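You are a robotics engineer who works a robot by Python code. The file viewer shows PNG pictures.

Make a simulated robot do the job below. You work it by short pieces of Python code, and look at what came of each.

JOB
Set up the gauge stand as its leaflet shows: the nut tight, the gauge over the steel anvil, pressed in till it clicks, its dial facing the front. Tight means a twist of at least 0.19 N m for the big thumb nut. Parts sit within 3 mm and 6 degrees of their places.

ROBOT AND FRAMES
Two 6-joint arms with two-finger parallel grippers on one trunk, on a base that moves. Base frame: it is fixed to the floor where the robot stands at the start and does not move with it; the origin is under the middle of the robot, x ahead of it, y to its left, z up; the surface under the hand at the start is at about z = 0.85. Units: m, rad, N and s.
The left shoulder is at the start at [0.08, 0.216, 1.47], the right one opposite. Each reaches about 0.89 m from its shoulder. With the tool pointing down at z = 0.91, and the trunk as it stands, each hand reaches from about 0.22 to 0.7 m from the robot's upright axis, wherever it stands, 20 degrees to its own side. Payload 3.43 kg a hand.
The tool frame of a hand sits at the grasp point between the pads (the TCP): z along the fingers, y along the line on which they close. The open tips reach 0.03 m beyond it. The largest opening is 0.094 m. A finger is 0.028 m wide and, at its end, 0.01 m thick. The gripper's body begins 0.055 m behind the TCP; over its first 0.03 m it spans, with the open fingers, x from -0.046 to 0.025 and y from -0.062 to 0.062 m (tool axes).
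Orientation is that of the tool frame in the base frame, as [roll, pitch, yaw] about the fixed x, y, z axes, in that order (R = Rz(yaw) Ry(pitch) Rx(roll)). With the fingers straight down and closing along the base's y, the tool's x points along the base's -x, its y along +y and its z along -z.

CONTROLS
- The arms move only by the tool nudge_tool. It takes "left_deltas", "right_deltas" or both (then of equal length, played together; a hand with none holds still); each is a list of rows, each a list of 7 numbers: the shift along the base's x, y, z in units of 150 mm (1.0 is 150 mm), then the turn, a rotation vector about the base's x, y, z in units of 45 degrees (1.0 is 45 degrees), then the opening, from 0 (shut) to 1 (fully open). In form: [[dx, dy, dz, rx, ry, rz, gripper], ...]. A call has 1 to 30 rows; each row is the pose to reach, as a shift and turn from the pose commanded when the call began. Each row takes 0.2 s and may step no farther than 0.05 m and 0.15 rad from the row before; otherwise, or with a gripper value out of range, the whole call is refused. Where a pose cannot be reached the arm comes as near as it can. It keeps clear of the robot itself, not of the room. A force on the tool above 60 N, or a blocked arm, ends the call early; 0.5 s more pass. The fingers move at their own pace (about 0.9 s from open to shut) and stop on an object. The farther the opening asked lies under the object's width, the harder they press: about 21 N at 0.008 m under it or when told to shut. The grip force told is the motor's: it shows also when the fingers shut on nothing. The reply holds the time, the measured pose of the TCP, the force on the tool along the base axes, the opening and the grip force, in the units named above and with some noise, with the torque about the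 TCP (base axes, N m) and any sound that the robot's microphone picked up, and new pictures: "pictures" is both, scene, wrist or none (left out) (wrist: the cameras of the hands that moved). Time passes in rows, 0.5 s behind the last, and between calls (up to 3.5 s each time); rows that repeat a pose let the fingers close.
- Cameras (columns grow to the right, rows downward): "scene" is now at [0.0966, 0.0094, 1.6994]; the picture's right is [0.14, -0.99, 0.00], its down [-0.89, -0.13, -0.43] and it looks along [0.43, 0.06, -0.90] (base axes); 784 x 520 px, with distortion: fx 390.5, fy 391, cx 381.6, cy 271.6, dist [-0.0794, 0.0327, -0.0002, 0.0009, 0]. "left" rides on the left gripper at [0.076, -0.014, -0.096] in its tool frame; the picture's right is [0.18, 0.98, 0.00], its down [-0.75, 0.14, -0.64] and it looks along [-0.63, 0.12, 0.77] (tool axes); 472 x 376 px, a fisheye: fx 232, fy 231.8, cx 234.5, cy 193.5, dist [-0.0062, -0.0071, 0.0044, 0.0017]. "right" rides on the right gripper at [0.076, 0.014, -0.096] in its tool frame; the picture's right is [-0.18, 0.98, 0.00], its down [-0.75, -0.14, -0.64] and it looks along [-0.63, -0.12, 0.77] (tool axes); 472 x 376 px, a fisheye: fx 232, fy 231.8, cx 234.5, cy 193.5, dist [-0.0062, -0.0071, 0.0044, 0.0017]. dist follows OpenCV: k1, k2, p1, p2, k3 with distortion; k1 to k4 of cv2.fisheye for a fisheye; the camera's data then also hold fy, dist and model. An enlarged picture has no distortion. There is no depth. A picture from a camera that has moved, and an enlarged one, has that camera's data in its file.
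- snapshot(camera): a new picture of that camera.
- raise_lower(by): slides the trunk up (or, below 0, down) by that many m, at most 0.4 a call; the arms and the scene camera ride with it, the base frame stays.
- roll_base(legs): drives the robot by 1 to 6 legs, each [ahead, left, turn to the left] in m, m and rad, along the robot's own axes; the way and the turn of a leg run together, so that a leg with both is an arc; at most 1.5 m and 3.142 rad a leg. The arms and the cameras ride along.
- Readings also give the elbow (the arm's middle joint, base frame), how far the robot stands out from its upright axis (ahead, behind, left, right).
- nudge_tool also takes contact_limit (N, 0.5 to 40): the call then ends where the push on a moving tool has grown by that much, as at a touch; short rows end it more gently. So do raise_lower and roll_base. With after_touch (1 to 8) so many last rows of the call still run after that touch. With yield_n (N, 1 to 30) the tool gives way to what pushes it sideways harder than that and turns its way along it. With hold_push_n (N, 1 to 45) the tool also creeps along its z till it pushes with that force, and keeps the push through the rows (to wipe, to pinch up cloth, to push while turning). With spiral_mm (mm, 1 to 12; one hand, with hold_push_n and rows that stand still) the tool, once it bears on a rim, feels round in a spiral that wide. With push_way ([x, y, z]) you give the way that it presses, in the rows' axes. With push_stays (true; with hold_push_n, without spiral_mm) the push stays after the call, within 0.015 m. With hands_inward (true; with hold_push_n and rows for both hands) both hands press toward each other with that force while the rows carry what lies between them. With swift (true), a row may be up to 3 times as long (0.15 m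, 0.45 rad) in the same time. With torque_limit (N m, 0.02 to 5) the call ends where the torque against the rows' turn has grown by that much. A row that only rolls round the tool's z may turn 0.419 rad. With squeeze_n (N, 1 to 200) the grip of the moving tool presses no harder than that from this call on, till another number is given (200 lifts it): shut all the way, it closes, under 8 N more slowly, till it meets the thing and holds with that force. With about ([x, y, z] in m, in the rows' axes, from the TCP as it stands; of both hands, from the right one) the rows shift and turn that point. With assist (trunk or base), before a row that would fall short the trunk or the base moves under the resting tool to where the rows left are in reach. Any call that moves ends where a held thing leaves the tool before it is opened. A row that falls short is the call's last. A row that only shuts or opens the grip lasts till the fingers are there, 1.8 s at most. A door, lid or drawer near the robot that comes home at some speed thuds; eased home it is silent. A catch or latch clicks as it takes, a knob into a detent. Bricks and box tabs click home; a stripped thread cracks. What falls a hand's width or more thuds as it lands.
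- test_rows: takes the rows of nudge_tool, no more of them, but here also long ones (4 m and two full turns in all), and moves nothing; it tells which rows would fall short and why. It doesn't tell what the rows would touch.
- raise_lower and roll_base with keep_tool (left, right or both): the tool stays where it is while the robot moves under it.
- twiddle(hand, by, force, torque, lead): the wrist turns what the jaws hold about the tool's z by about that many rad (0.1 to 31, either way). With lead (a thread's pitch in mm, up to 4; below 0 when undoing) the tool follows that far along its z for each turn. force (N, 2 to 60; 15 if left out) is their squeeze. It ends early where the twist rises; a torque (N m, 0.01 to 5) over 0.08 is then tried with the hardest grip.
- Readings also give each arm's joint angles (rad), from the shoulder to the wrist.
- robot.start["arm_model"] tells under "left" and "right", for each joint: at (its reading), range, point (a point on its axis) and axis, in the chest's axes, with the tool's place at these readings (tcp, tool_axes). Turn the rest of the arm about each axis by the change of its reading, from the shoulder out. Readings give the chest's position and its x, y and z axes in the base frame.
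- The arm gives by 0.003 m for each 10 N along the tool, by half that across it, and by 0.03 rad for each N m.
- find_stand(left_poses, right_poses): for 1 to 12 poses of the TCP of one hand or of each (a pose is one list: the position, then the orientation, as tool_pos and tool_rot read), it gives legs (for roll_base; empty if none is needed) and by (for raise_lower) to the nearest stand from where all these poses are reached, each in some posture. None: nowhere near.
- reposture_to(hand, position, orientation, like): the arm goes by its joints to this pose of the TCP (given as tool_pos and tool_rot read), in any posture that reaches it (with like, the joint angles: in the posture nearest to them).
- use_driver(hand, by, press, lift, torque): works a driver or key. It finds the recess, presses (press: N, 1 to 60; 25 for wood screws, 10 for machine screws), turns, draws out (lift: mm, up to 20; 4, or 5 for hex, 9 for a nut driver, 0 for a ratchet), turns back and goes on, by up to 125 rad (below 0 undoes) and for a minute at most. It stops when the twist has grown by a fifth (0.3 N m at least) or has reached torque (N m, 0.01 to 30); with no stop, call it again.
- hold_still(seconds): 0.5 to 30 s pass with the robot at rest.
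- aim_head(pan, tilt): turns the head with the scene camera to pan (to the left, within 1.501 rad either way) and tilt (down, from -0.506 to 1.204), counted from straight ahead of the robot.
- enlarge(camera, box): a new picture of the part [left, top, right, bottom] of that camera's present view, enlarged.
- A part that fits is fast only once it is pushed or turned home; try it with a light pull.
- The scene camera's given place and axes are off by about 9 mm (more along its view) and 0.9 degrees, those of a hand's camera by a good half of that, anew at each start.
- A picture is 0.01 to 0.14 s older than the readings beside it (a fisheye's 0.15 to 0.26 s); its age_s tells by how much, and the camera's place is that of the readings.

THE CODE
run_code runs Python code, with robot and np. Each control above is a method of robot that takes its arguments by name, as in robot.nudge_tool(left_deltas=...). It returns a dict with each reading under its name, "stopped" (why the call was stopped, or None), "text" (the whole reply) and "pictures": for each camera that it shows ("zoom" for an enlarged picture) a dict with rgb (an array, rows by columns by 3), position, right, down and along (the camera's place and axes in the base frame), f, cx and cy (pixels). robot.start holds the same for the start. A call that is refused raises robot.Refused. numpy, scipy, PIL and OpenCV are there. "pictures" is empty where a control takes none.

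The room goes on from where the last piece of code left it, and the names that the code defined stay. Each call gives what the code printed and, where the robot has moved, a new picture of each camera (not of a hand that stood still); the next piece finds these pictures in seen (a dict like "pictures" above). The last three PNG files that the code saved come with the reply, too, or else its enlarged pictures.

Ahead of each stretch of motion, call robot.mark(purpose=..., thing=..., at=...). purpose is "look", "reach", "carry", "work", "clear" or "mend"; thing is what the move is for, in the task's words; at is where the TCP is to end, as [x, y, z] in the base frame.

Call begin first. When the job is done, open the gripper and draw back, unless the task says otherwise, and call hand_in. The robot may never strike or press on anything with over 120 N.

Request:
begin()

```text
The code runs in /workdir/runs/start0.
t: 0.0
left_tool_pos: [0.5485, 0.2465, 1.0009]
left_tool_rot: [3.141, 0.001, -3.14]
left_force: [0.0, -0.6, -0.2]
left_torque: [-0.04, 0.01, -0.01]
left_opening: 0.0939
left_gripper_force: 0.1
left_joint angles: [0.066, 0.342, 0.0, 1.545, 0.0, -1.887, -0.066]
left_elbow: [0.2359, 0.2244, 1.142]
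right_tool_pos: [0.4267, -0.1722, 0.9997]
right_tool_rot: [-3.142, -0.001, -3.141]
right_force: [-0.5, -1.3, 0.1]
right_torque: [0.01, -0.05, 0.01]
right_opening: 0.0941
right_gripper_force: 0.1
right_joint angles: [-0.124, 0.023, 0.0, 1.97, 0.0, -1.991, 0.124]
right_elbow: [0.1287, -0.2121, 1.1121]
trunk travel left (down, up): [-0.802, 0.038]
robot x, y, heading: [-0.0027, -0.0014, 0.001]
stands out: [0.595, 0.332, 0.309, 0.304]
chest position: [0.0011, 0.0003, 1.4702]
chest axes: [[1.0, 0.0, -0.0002], [0.0, 1.0, 0.0], [0.0002, 0.0, 1.0]]
head pan, tilt: [0.141, 1.124]
at 0 s; pictures: scene, right, left
```

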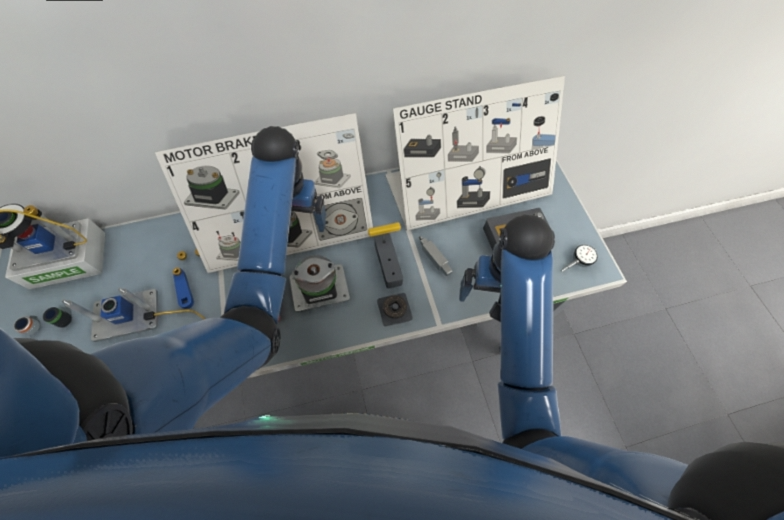

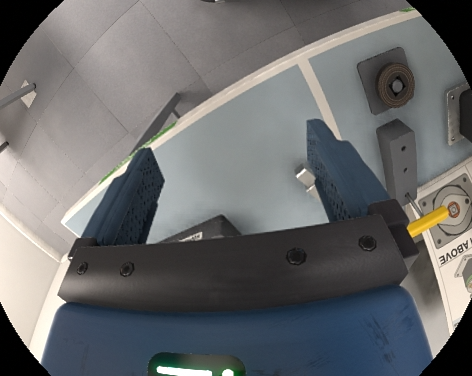

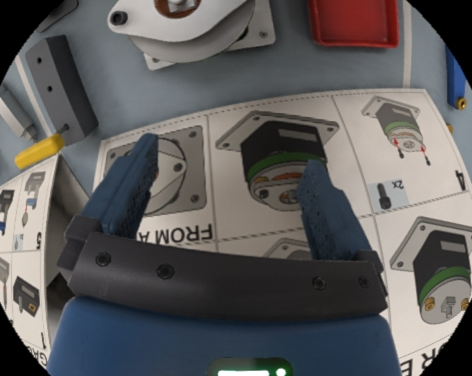

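```python
from PIL import Image
def save(p,name,s=1):
    im=Image.fromarray(p['rgb'])
    if s!=1: im=im.resize((int(im.width*s),int(im.height*s)),Image.LANCZOS)
    im.save(name)
r=robot.enlarge(camera='scene',box=[385,70,575,235]); z1=r['pictures']['zoom']; save(z1,'a.png'); print(z1['rgb'].shape)
r=robot.enlarge(camera='scene',box=[400,190,640,340]); z2=r['pictures']['zoom']; save(z2,'b.png')
print({k:v for k,v in z2.items() if k!='rgb'})
print(robot.start.keys()); print(robot.start['arm_model'])
```

```text
(521, 784, 3)
{'position': array([0.0966, 0.0094, 1.6994]), 'right': array([ 0.1404, -0.9901,  0.    ]), 'down': array([-0.8932, -0.1267, -0.4315]), 'along': array([ 0.4272,  0.0606, -0.9021]), 'f': 1234.3, 'cx': -58.3, 'cy': 281.6, 'age_s': 0.136}
dict_keys(['stopped', 'text', 't', 'left_tool_pos', 'left_tool_rot', 'left_force', 'left_torque', 'left_opening', 'left_gripper_force', 'left_joint angles', 'left_elbow', 'right_tool_pos', 'right_tool_rot', 'right_force', 'right_torque', 'right_opening', 'right_gripper_force', 'right_joint angles', 'right_elbow', 'trunk travel left (down, up)', 'robot x, y, heading', 'stands out', 'chest position', 'chest axes', 'head pan, tilt', 'pictures', 'arm_model'])
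{'left': {'at': [0.06667, 0.34243, 0.0, 1.54427, 0.0, -1.88688, -0.06685], 'range': [[-1.8675, 1.8675], [-1.15192, 2.16421], [0.0, 0.0], [0.03491, 2.56563], [-2.86234, 2.86234], [-2.00713, 2.00713], [-3.00197, 3.00197]], 'point': [[0.0797, 0.2156, 0.1021], [0.0797, 0.2156, 0.0002], [0.1161, 0.218, -0.1022], [0.236, 0.2261, -0.3287], [0.3438, 0.2333, -0.3323], [0.5486, 0.247, -0.2651], [0.5486, 0.247, -0.3351]], 'axis': [[-0.0002, 0.0, 1.0], [0.0667, -0.9978, 0.0], [0.0, 0.0, 0.0], [0.0667, -0.9978, 0.0], [-0.9483, -0.0634, -0.3109], [0.0667, -0.9978, 0.0], [-0.0001, -0.0001, 1.0]], 'slides': [False, False, False, False, False, False, False], 'tcp': [0.5486, 0.247, -0.4701], 'tool_axes': [[-1.0, 0.0, -0.0001], [0.0, 1.0, 0.0001], [0.0001, 0.0001, -1.0]]}, 'right': {'at': [-0.12357, 0.02199, 0.0, 1.97013, 0.0, -1.99194, 0.12357], 'range': [[-1.8675, 1.8675], [-1.15192, 2.16421], [0.0, 0.0], [0.03491, 2.56563], [-2.86234, 2.86234], [-2.00713, 2.00713], [-3.00197, 3.00197]], 'point': [[0.0797, -0.2157, 0.1021], [0.0797, -0.2157, 0.0002], [0.0821, -0.2154, -0.1085], [0.1244, -0.2101, -0.3613], [0.2314, -0.1968, -0.3535], [0.4269, -0.1725, -0.2652], [0.427, -0.1725, -0.3352]], 'axis': [[0.0002, 0.0, -1.0], [0.1233, -0.9924, 0.0], [0.0, 0.0, 0.0], [0.1233, -0.9924, 0.0], [0.9055, 0.1125, 0.4091], [0.1233, -0.9924, 0.0001], [0.0003, -0.0001, -1.0]], 'slides': [False, False, False, False, False, False, False], 'tcp': [0.427, -0.1725, -0.4702], 'tool_axes': [[-1.0, 0.0, -0.0003], [0.0, 1.0, -0.0001], [0.0003, -0.0001, -1.0]]}}
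at 0 s; pictures: a.png, b.png
```

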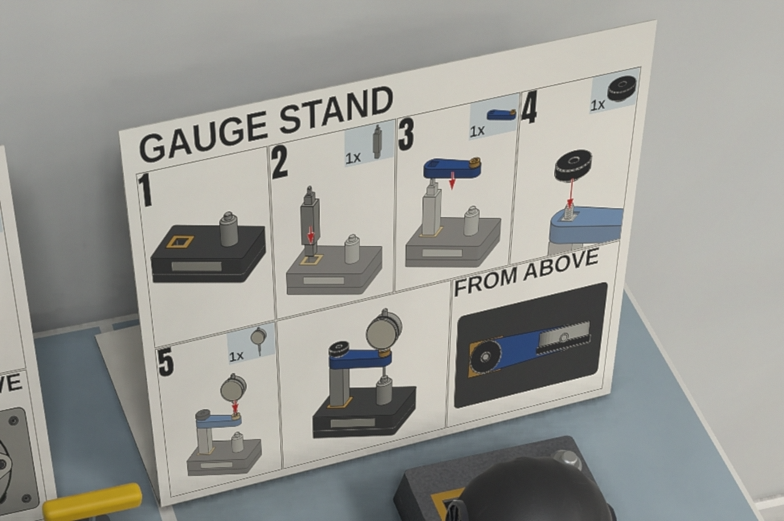

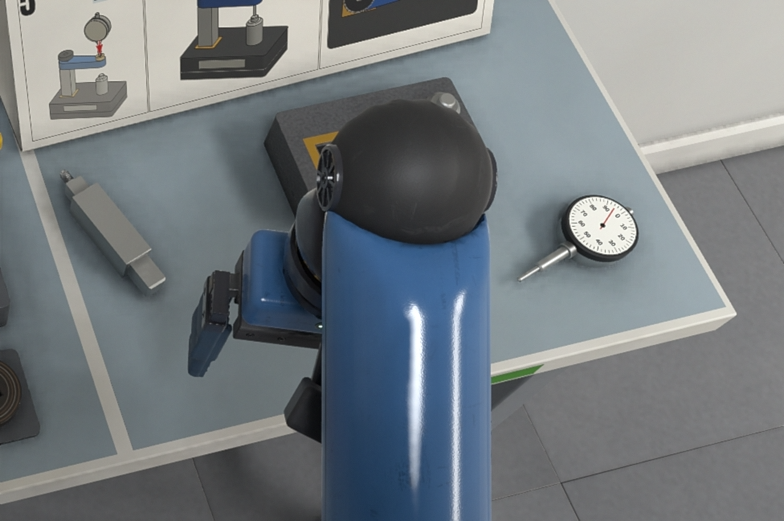

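```python
for n,b in (('a',[396,100,486,168]),('b',[475,85,565,160]),('c',[398,160,510,232])):
    r=robot.enlarge(camera='scene',box=b); save(r['pictures']['zoom'],n+'.png',1.5)
```

```text
at 0 s; pictures: a.png, b.png, c.png
```

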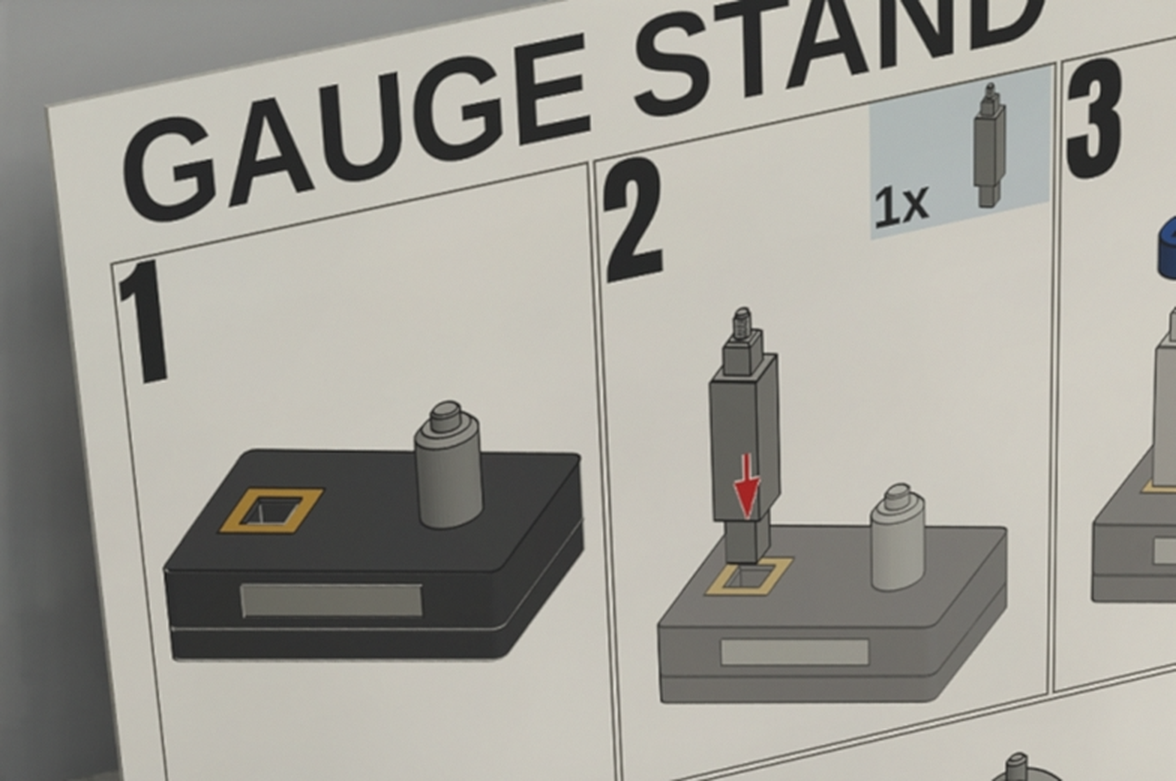

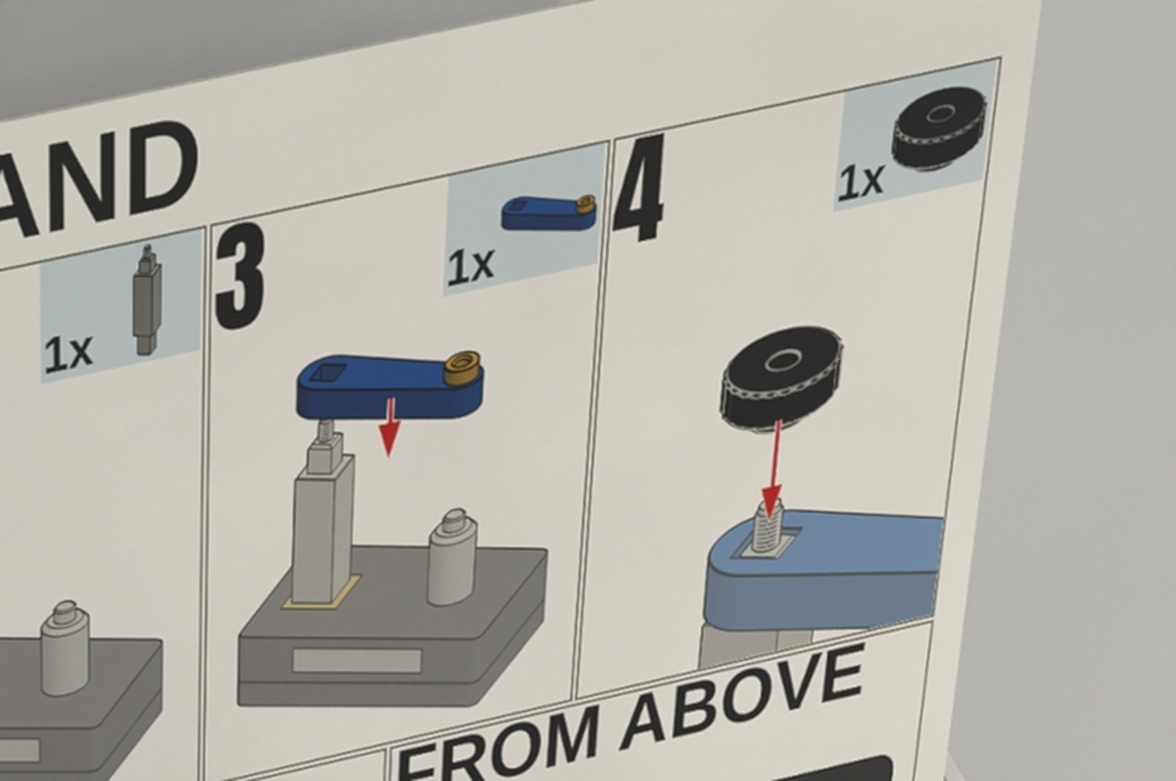

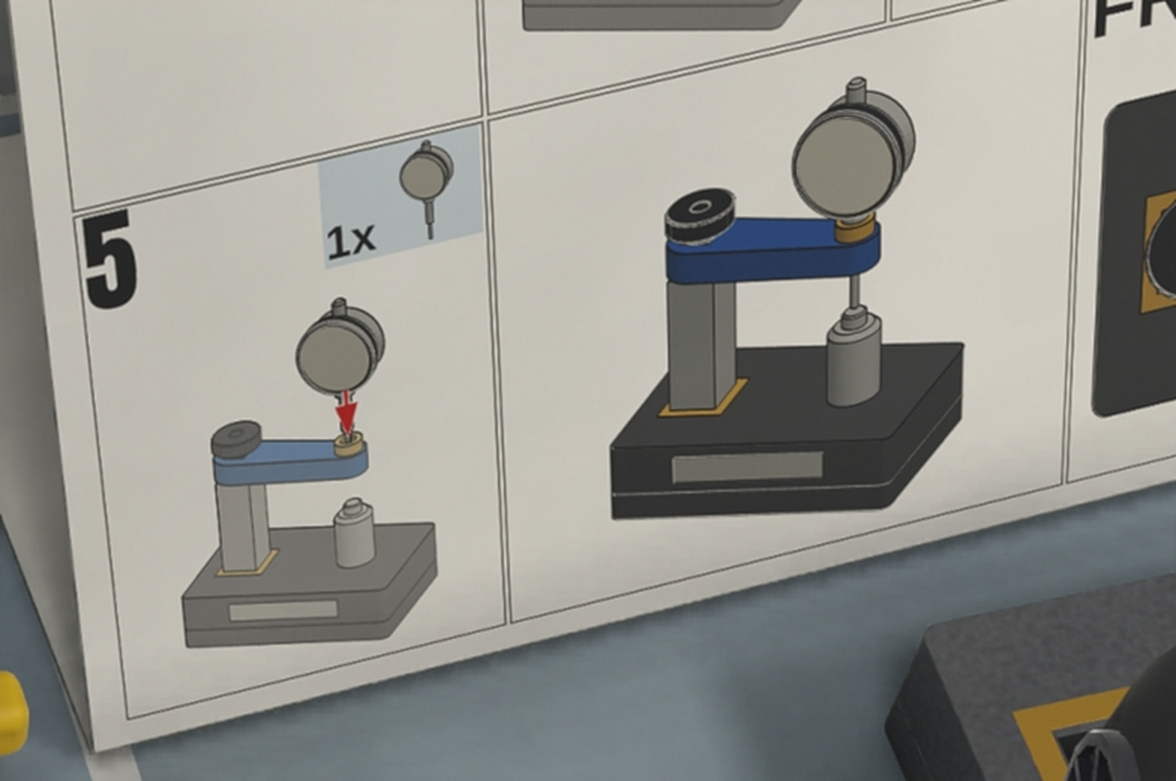

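```python
for n,b in (('a',[490,140,570,205]),('b',[0,180,260,360]),('c',[260,200,470,350])):
    r=robot.enlarge(camera='scene',box=b); save(r['pictures']['zoom'],n+'.png',1.5)
```

```text
at 0 s; pictures: a.png, b.png, c.png
```

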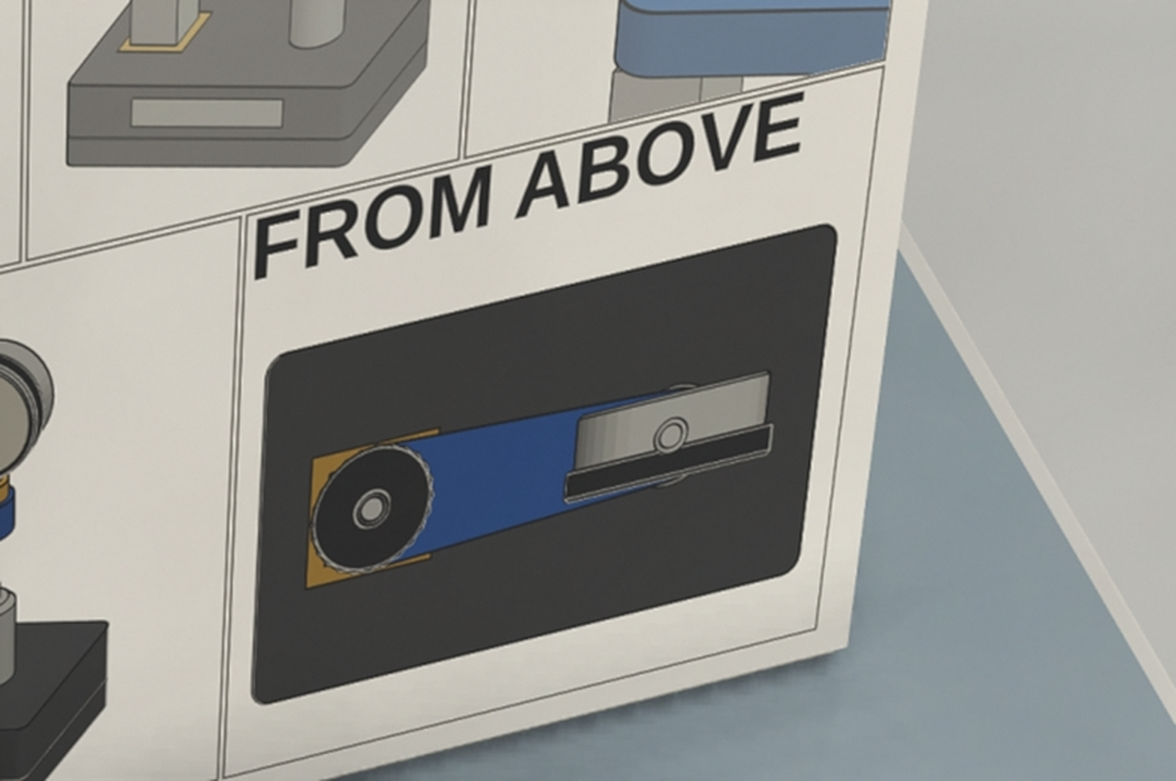

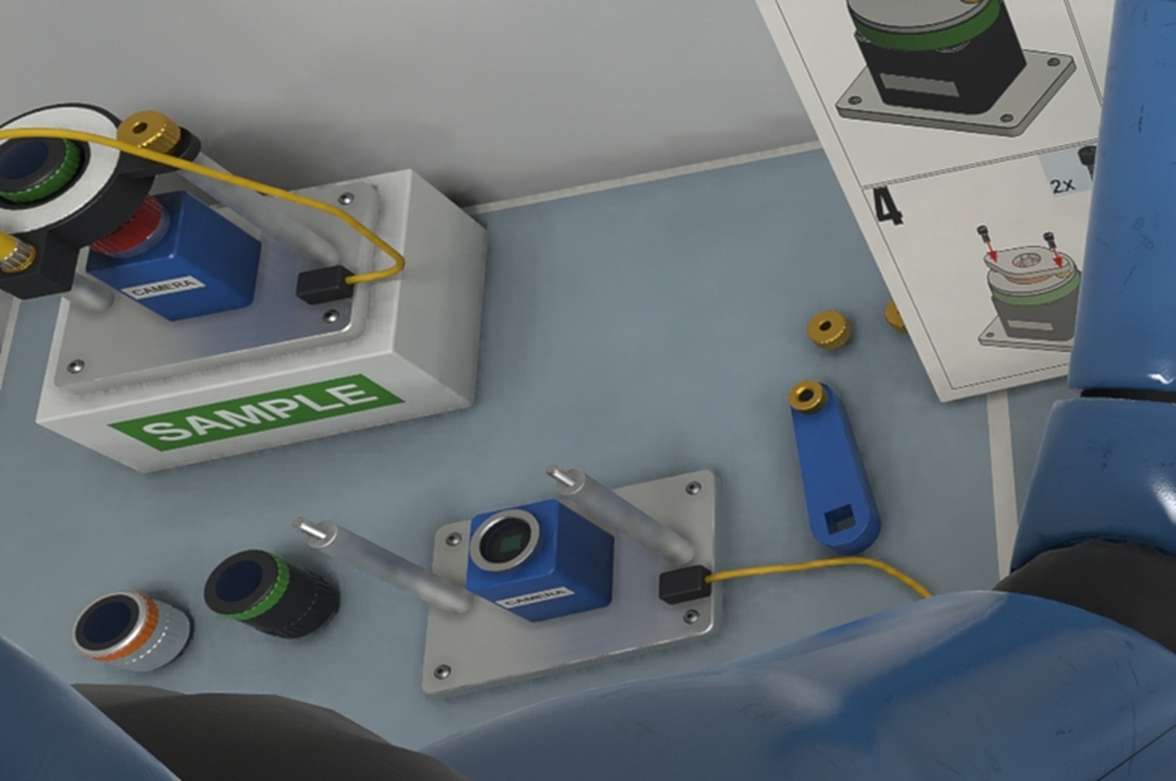

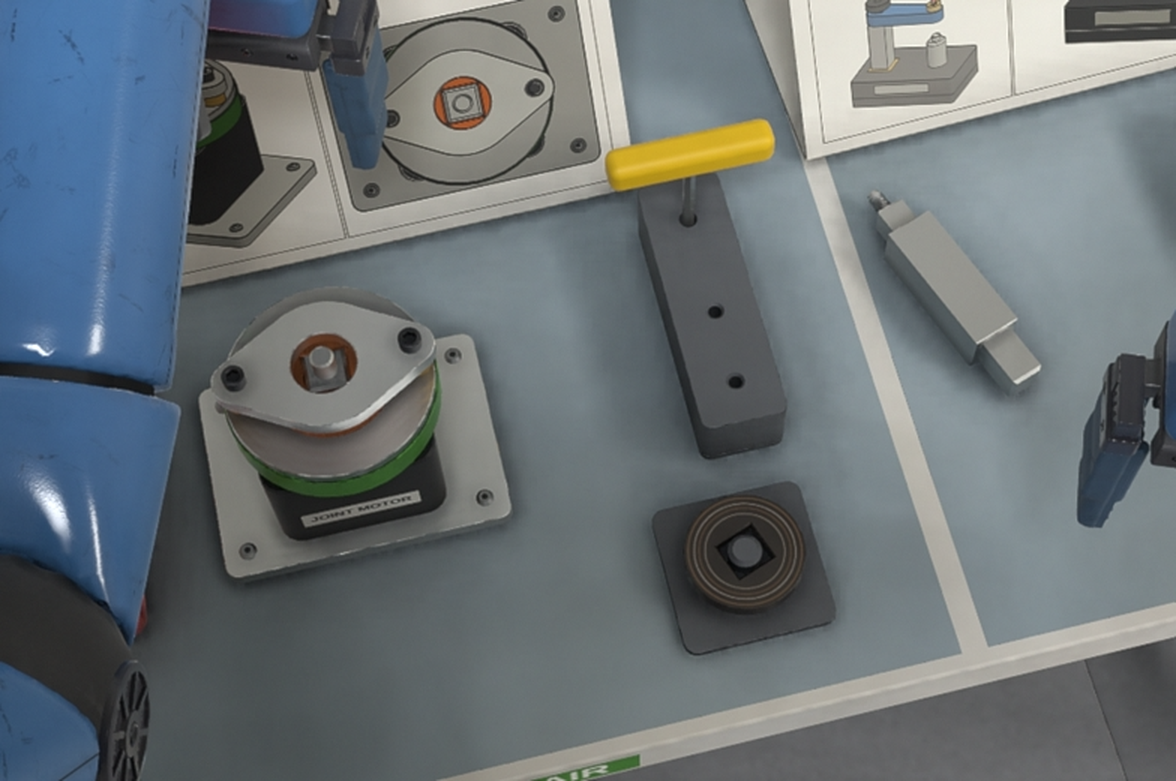

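```python
r=robot.snapshot(camera='left'); pl=r['pictures']['left']; save(pl,'a.png',2)
r=robot.snapshot(camera='right'); pr=r['pictures']['right']; save(pr,'b.png',2)
r=robot.snapshot(camera='scene'); ps=r['pictures']['scene']; save(ps,'c.png',2)
for p in (pl,pr,ps): print({k:v for k,v in p.items() if k!='rgb'})
```

```text
{'position': array([0.4743, 0.2323, 1.0976]), 'right': array([-1.826e-01,  9.832e-01, -5.000e-04]), 'down': array([0.7541, 0.1404, 0.6416]), 'along': array([ 0.6308,  0.1168, -0.7671]), 'f': 232.0, 'cx': 234.5, 'cy': 193.5, 'fy': 231.8, 'dist': array([-0.0062, -0.0071,  0.0044,  0.0017]), 'model': 'fisheye', 'age_s': 0.177}
{'position': array([ 0.3504, -0.1581,  1.0951]), 'right': array([ 0.1836,  0.983 , -0.0012]), 'down': array([ 0.7541, -0.1401,  0.6416]), 'along': array([ 0.6305, -0.1188, -0.767 ]), 'f': 232.0, 'cx': 234.5, 'cy': 193.5, 'fy': 231.8, 'dist': array([-0.0062, -0.0071,  0.0044,  0.0017]), 'model': 'fisheye', 'age_s': 0.178}
{'position': array([0.0966, 0.0094, 1.6994]), 'right': array([ 0.1404, -0.9901,  0.    ]), 'down': array([-0.8932, -0.1267, -0.4315]), 'along': array([ 0.4272,  0.0606, -0.9021]), 'f': 390.5, 'cx': 381.6, 'cy': 271.6, 'fy': 391.0, 'dist': array([-0.0794,  0.0327, -0.0002,  0.0009,  0.    ]), 'model': 'radial', 'age_s': 0.136}
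at 0 s; pictures: a.png, b.png, c.png
```

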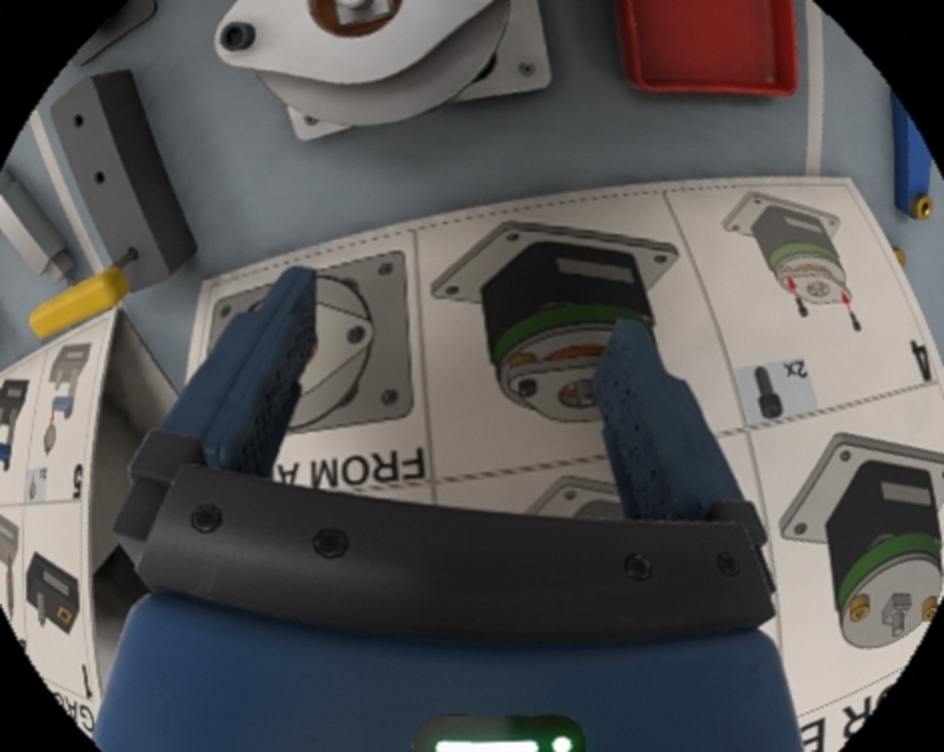

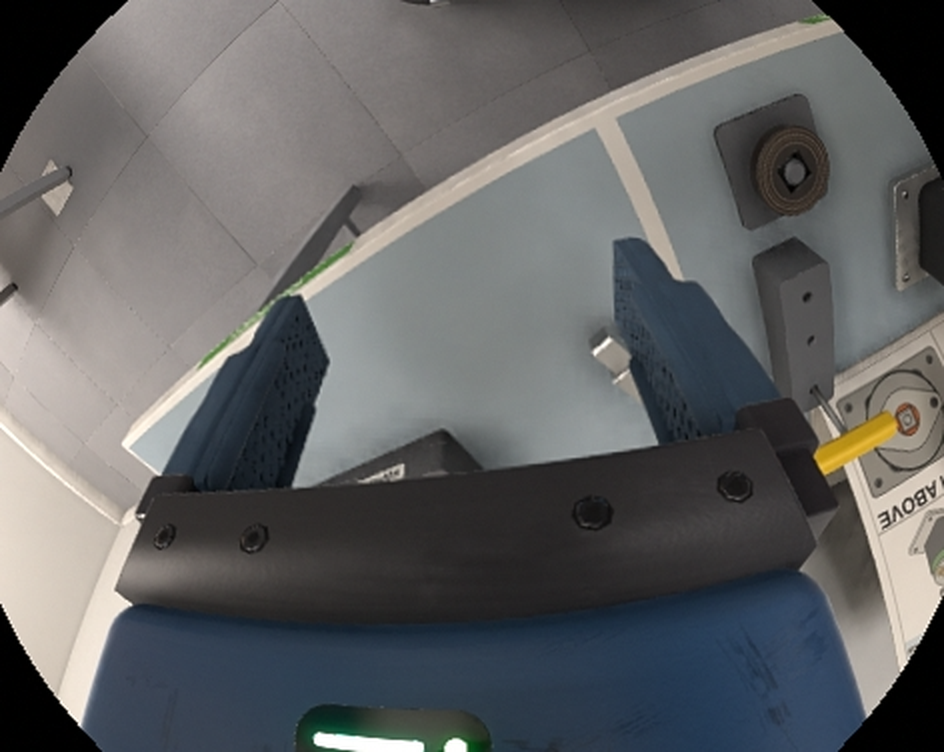

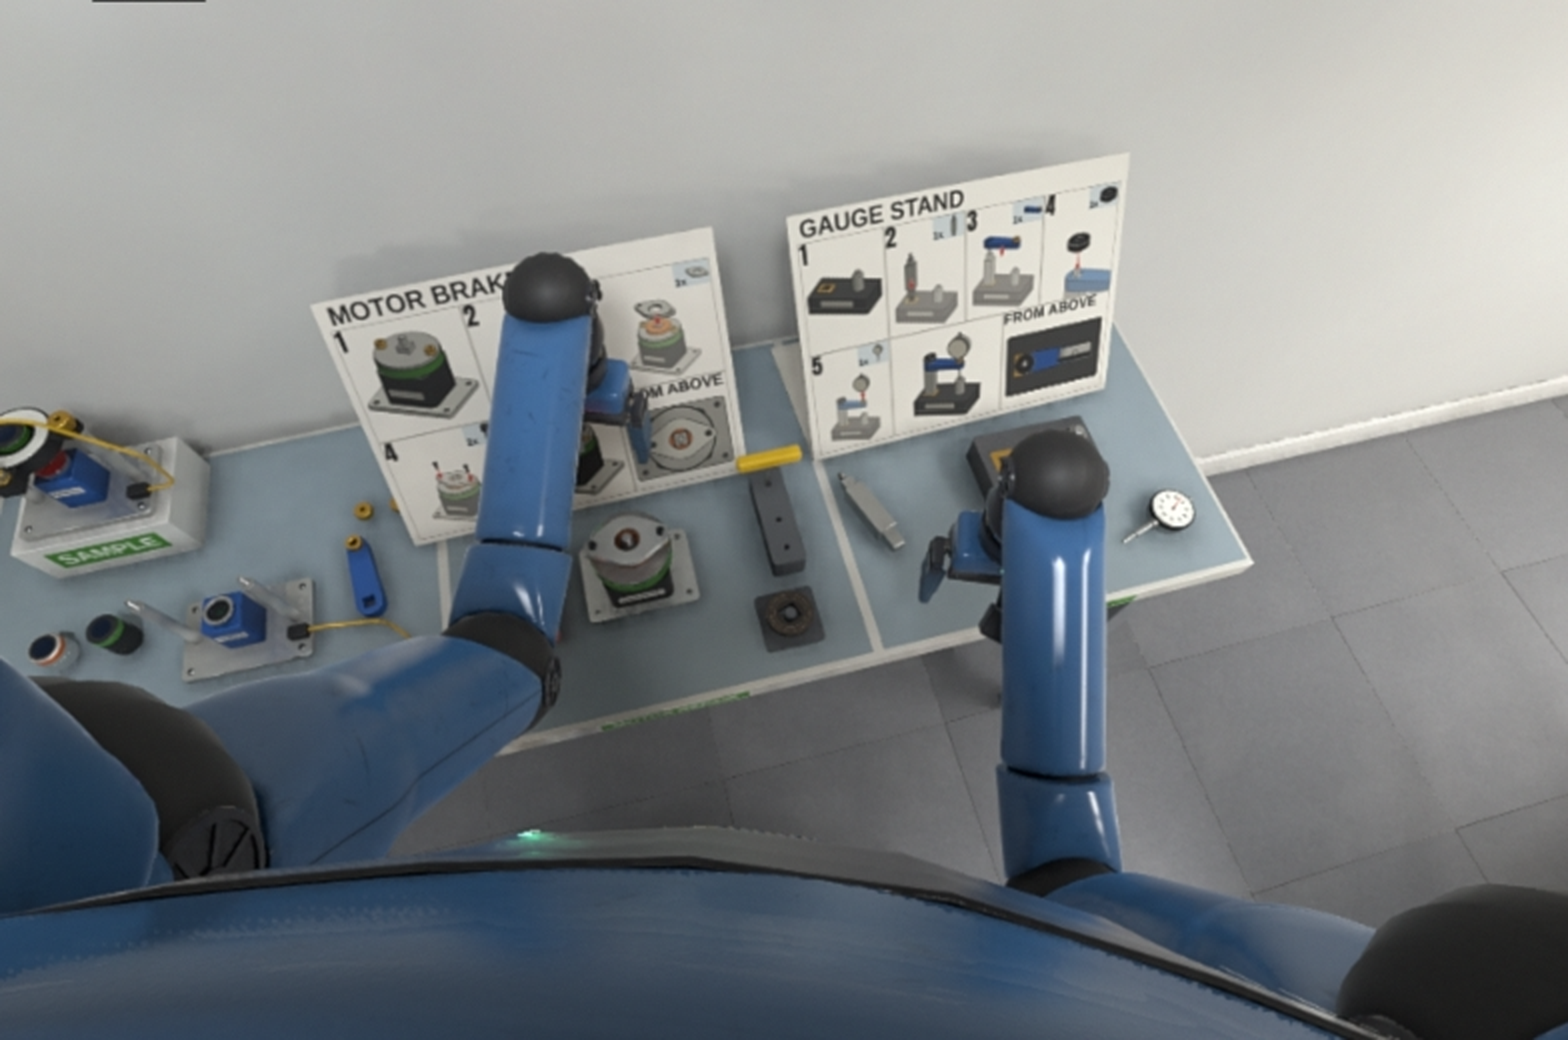

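```python
import cv2
from scipy.spatial.transform import Rotation as Rot
np.set_printoptions(precision=4,suppress=True)
def ray(p,u,v):
    f=p['f']; fy=p.get('fy',f)
    K=np.array([[f,0,p['cx']],[0,fy,p['cy']],[0,0,1.]])
    pt=np.array([[[u,v]]],float)
    m=p.get('model')
    if m=='fisheye': x,y=cv2.fisheye.undistortPoints(pt,K,np.array(p['dist'],float)).ravel()
    elif m=='radial': x,y=cv2.undistortPoints(pt,K,np.array(p['dist'],float)).ravel()
    else: x,y=(u-p['cx'])/f,(v-p['cy'])/fy
    d=x*np.array(p['right'])+y*np.array(p['down'])+np.array(p['along'])
    return np.array(p['position']),d/np.linalg.norm(d)
def hit(p,u,v,z,s=1):
    o,d=ray(p,(u+.5)/s-.5,(v+.5)/s-.5); return o+d*(z-o[2])/d[2]
def proj(p,X):
    X=np.array(X,float)-p['position']; c=np.array([X@p['right'],X@p['down'],X@p['along']])
    f=p['f']; fy=p.get('fy',f); K=np.array([[f,0,p['cx']],[0,fy,p['cy']],[0,0,1.]]); m=p.get('model')
    if m=='fisheye': return cv2.fisheye.projectPoints(c.reshape(1,1,3),np.zeros(3),np.zeros(3),K,np.array(p['dist'],float))[0].ravel()
    if m=='radial': return cv2.projectPoints(c.reshape(1,1,3),np.zeros(3),np.zeros(3),K,np.array(p['dist'],float))[0].ravel()
    return np.array([f*c[0]/c[2]+p['cx'],fy*c[1]/c[2]+p['cy']])
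for n,(u,v) in dict(post_top=(840,475),post_bot=(898,545),gauge=(1172,510),gtip=(1124,543),corner=(1250,563),edge=(880,651),edge2=(500,750),armsq=(371,600),armbush=(354,543),baseBL=(972,440),baseBR=(1080,417),leafL=(815,460),leafR=(1105,388),mleafL=(415,545),mleafR=(742,470)).items():
    print(n,hit(ps,u,v,0.85,2))
robot.mark(purpose='look',thing='the big thumb nut',at=[0.5485,0.2465,1.0009])
r=robot.aim_head(pan=1.0,tilt=0.95); pA=r['pictures']['scene']; save(pA,'a.png',2)
```

```text
post_top [ 0.6072 -0.0153  0.85  ]
post_bot [ 0.5199 -0.0943  0.85  ]
gauge [ 0.6171 -0.4342  0.85  ]
gtip [ 0.5617 -0.37    0.85  ]
corner [ 0.5563 -0.5256  0.85  ]
edge [ 0.3839 -0.0831  0.85  ]
edge2 [0.2134 0.315  0.85  ]
armsq [0.3599 0.5183 0.85  ]
armbush [0.4288 0.5666 0.85  ]
baseBL [ 0.684  -0.1799  0.85  ]
baseBR [ 0.7419 -0.3226  0.85  ]
leafL [0.6247 0.0184 0.85  ]
leafR [ 0.7953 -0.3589  0.85  ]
mleafL [0.4371 0.4889 0.85  ]
mleafR [0.5971 0.1081 0.85  ]
at 2 s; pictures: scene, a.png
```

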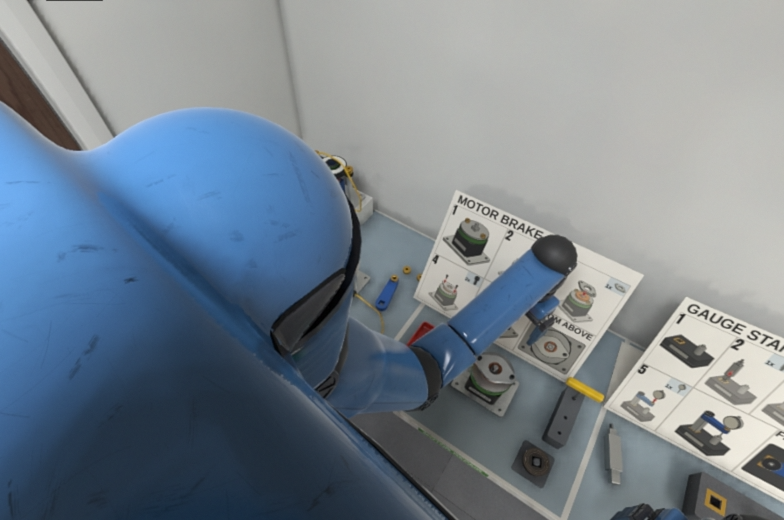

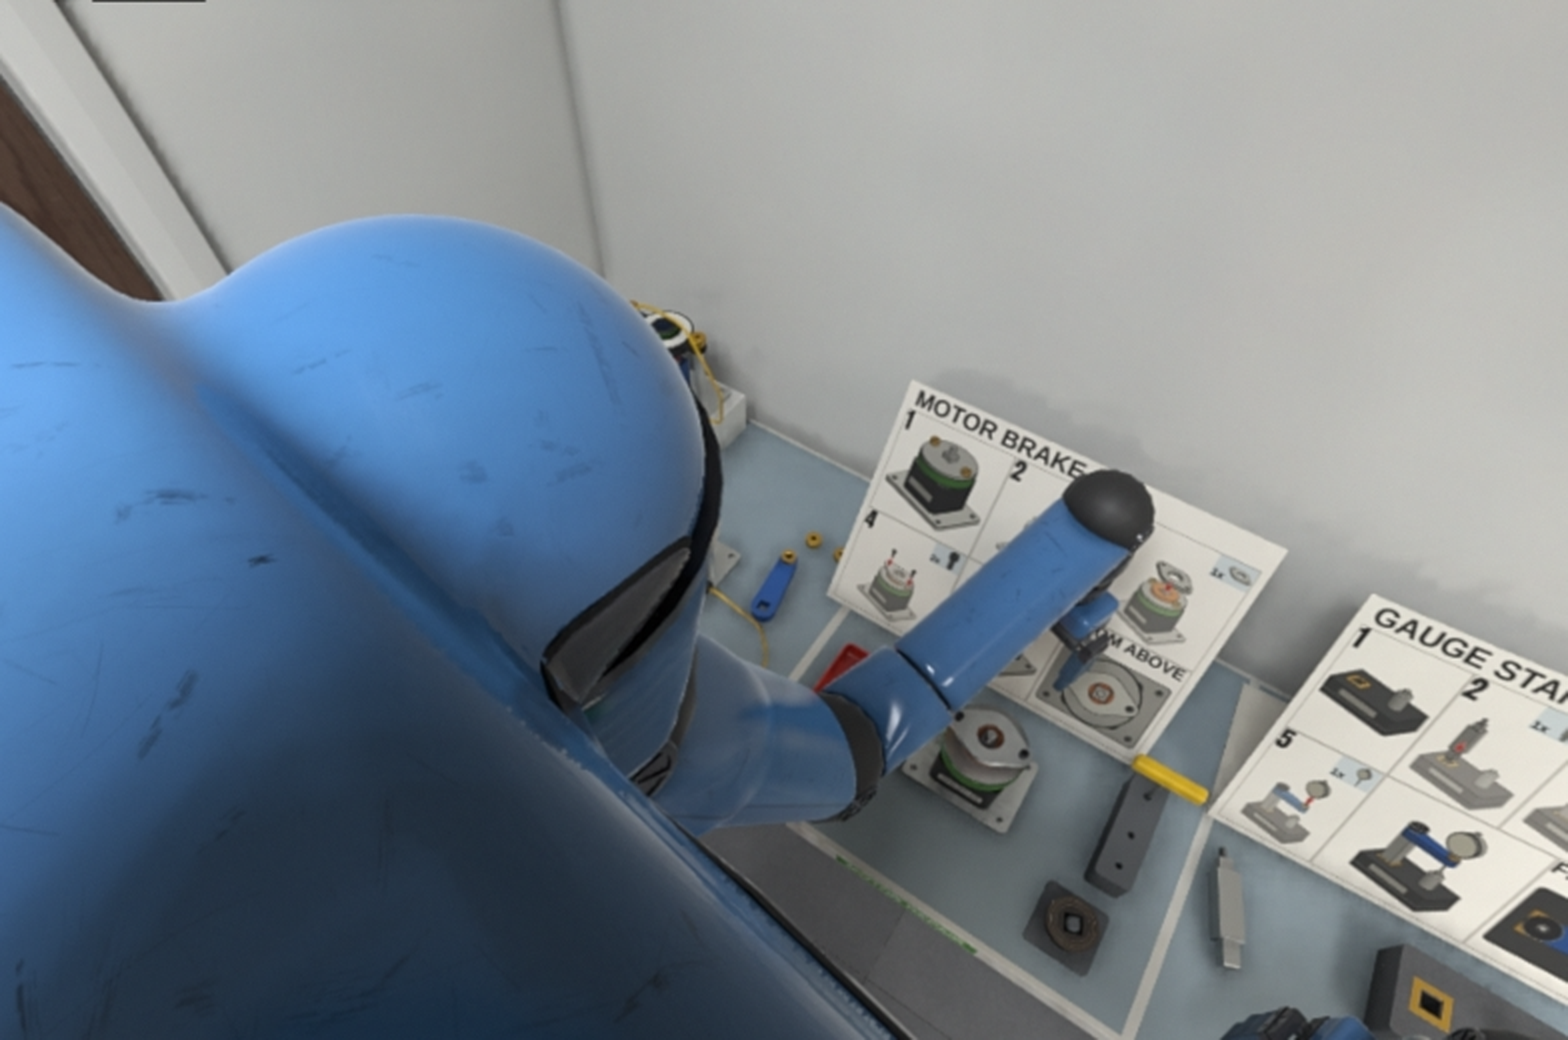

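```python
r=robot.enlarge(camera='scene',box=[590,410,784,520]); zA=r['pictures']['zoom']; save(zA,'b.png',1.5)
r=robot.enlarge(camera='scene',box=[350,250,470,350]); zA2=r['pictures']['zoom']; save(zA2,'c.png',1.5)
r=robot.aim_head(pan=-0.45,tilt=1.05); pB=r['pictures']['scene']; save(pB,'a.png',2)
print(pA['position'],pB['position'])
```

```text
[0.0737 0.0674 1.7123] [ 0.0959 -0.0315  1.7046]
at 4 s; pictures: scene, b.png, c.png, a.png
```

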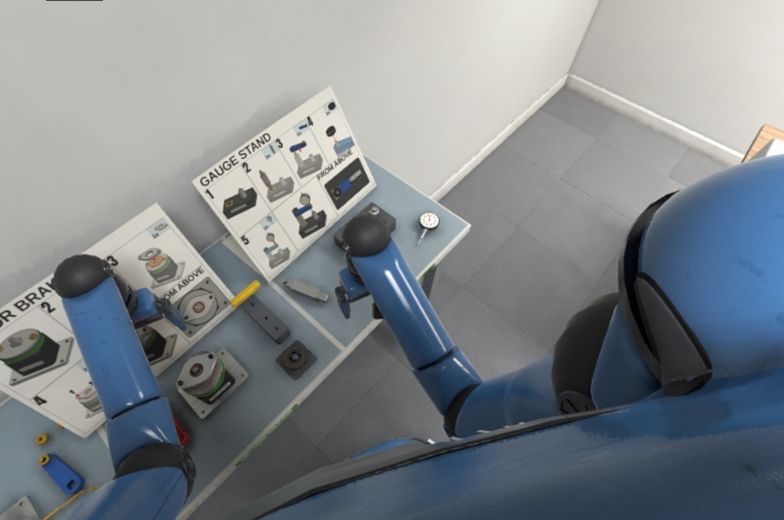

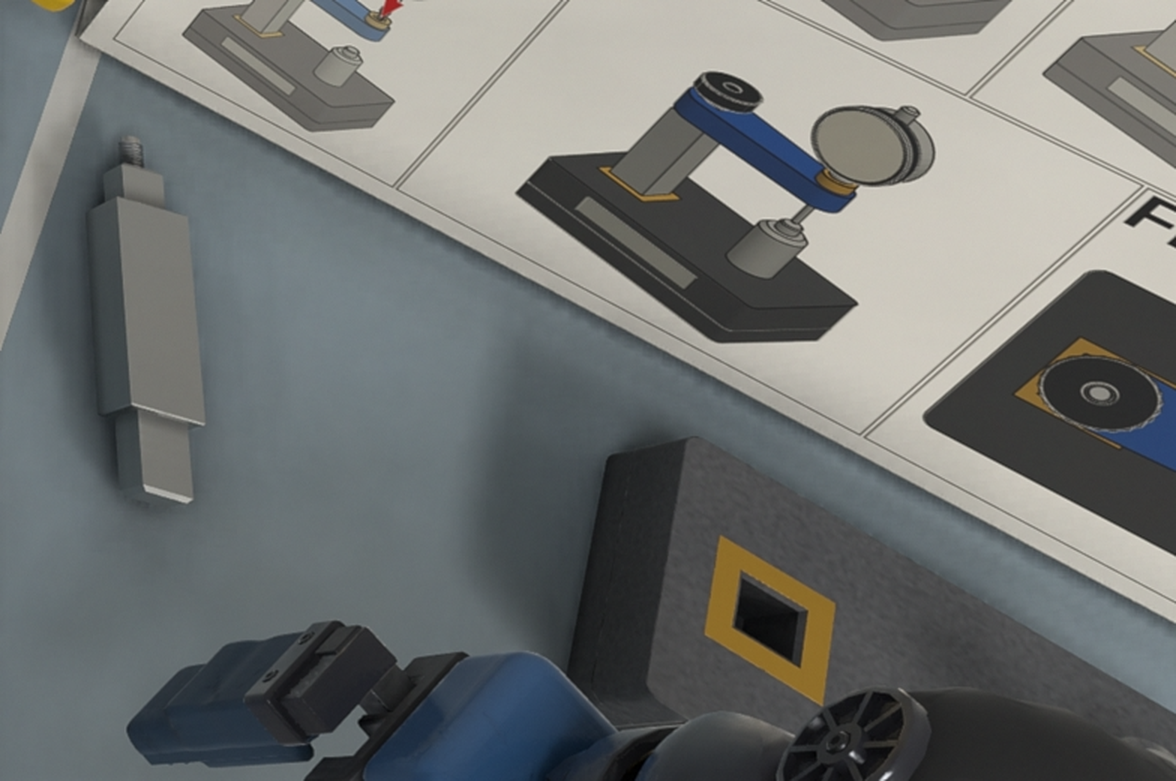

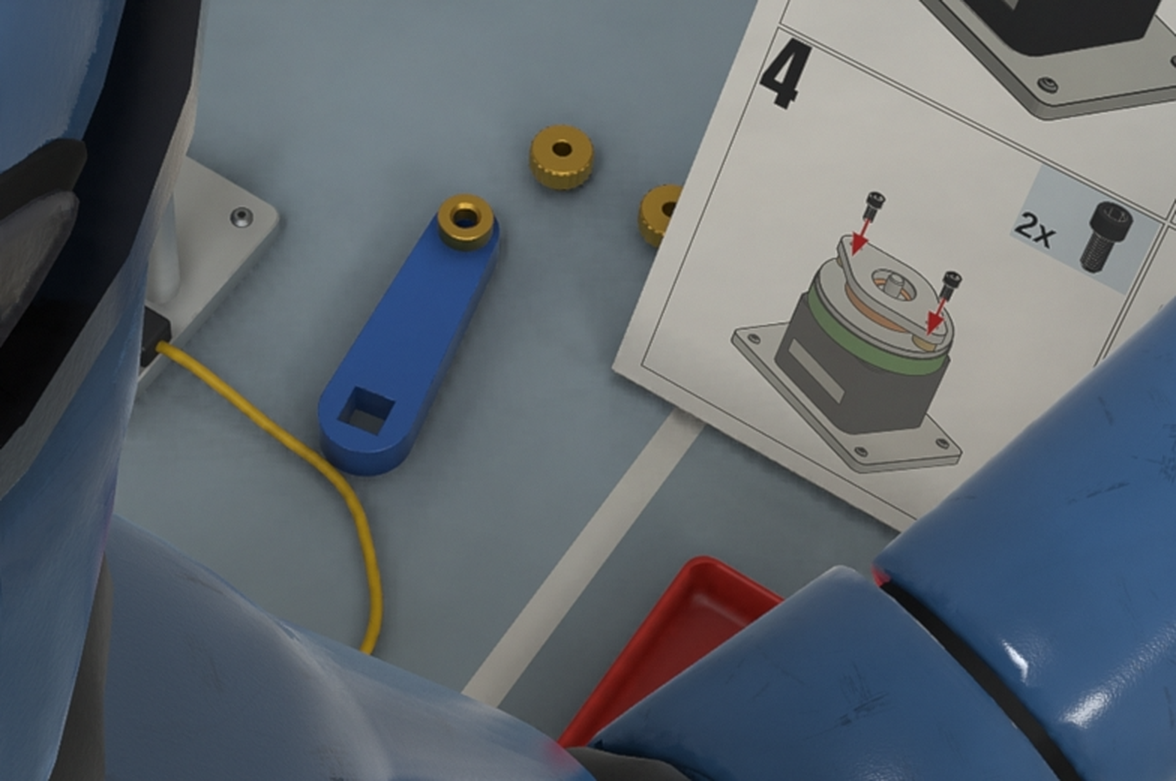

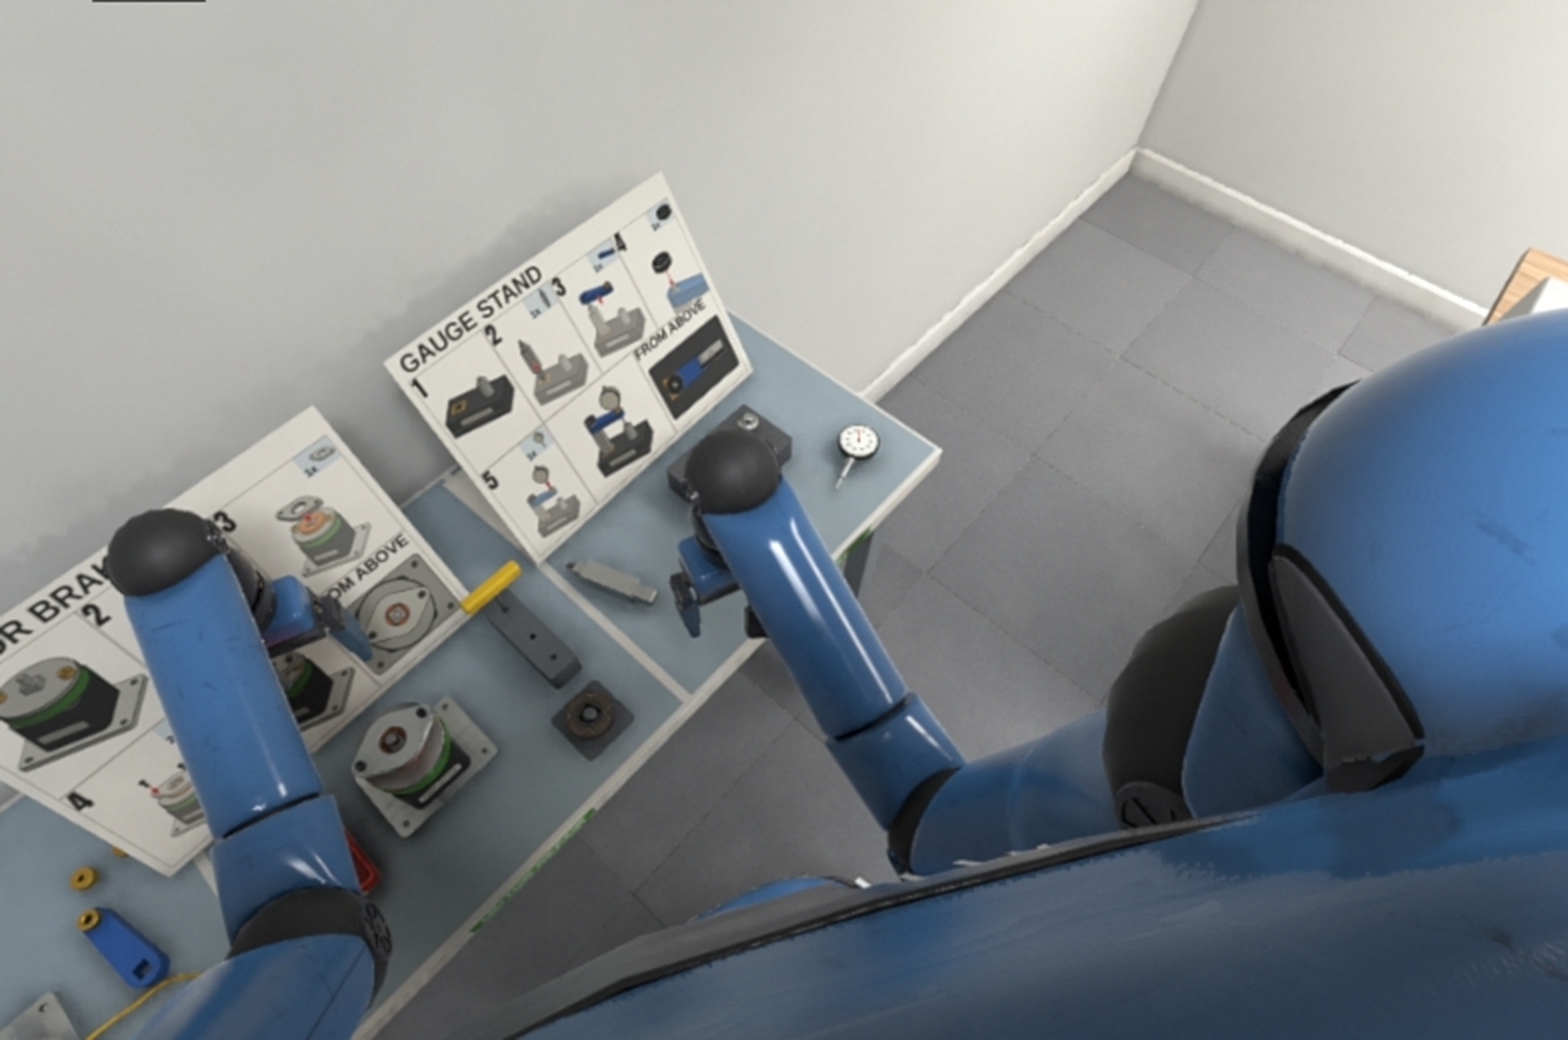

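```python
def R2(p,u,v,s=1): return ray(p,(u+.5)/s-.5,(v+.5)/s-.5)
def tri(rays):
    A=np.zeros((3,3));b=np.zeros(3)
    for o,d in rays:
        M=np.eye(3)-np.outer(d,d);A+=M;b+=M@o
    X=np.linalg.solve(A,b)
    return X,[round(float(np.linalg.norm(np.cross(X-o,d)))*1000,2) for o,d in rays]
print('motor leaf TL',tri([R2(ps,310,303,2),R2(pA,912,380,2)]))
print('motor leaf TR',tri([R2(ps,711,226,2),R2(pA,1289,549,2),R2(pB,313,405,2)]))
print('gauge leaf TL',tri([R2(ps,786,216,2),R2(pA,1372,594,2),R2(pB,384,362,2)]))
print('gauge leaf TR',tri([R2(ps,1130,152,2),R2(pB,661,172,2)]))
print('gauge leaf BL',tri([R2(ps,814,460,2),R2(pA,1208,812,2),R2(pB,536,565,2)]))
for z in (1.0,1.05,1.1,1.15):
    print(z,hit(ps,310,303,z,2),hit(ps,711,226,z,2),np.linalg.norm(hit(ps,310,303,z,2)-hit(ps,711,226,z,2)),hit(ps,786,216,z,2),hit(ps,1130,152,z,2))
r=robot.enlarge(camera='scene',box=[385,195,475,255]); zG=r['pictures']['zoom']; save(zG,'a.png',1.5)
r=robot.enlarge(camera='scene',box=[262,260,352,320]); zP=r['pictures']['zoom']; save(zP,'b.png',1.5)
r=robot.enlarge(camera='scene',box=[0,425,120,505]); zB=r['pictures']['zoom']; save(zB,'c.png',1.5)
```

```text
motor leaf TL (array([0.5149, 0.4763, 1.1825]), [3.8, 3.8])
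motor leaf TR (array([0.6749, 0.1413, 1.1674]), [1.51, 3.25, 4.48])
gauge leaf TL (array([0.7006, 0.0721, 1.1644]), [1.42, 4.15, 4.73])
gauge leaf TR (array([ 0.8461, -0.2664,  1.1699]), [2.2, 2.2])
gauge leaf BL (array([0.5484, 0.0178, 0.9757]), [1.71, 2.85, 4.5])
1.0 [0.6693 0.6443 1.    ] [0.8545 0.1837 1.    ] 0.4964129873291126 [0.8851 0.093  1.    ] [ 1.0814 -0.3535  1.    ]
1.05 [0.6284 0.5989 1.05  ] [0.8003 0.1712 1.05  ] 0.46092449810055147 [0.8287 0.087  1.05  ] [ 1.011  -0.3276  1.05  ]
1.1 [0.5874 0.5535 1.1   ] [0.7461 0.1588 1.1   ] 0.42543600887199046 [0.7723 0.081  1.1   ] [ 0.9406 -0.3016  1.1   ]
1.15 [0.5465 0.5081 1.15  ] [0.6919 0.1463 1.15  ] 0.3899475196434294 [0.716  0.0751 1.15  ] [ 0.8702 -0.2757  1.15  ]
at 4 s; pictures: a.png, b.png, c.png
```

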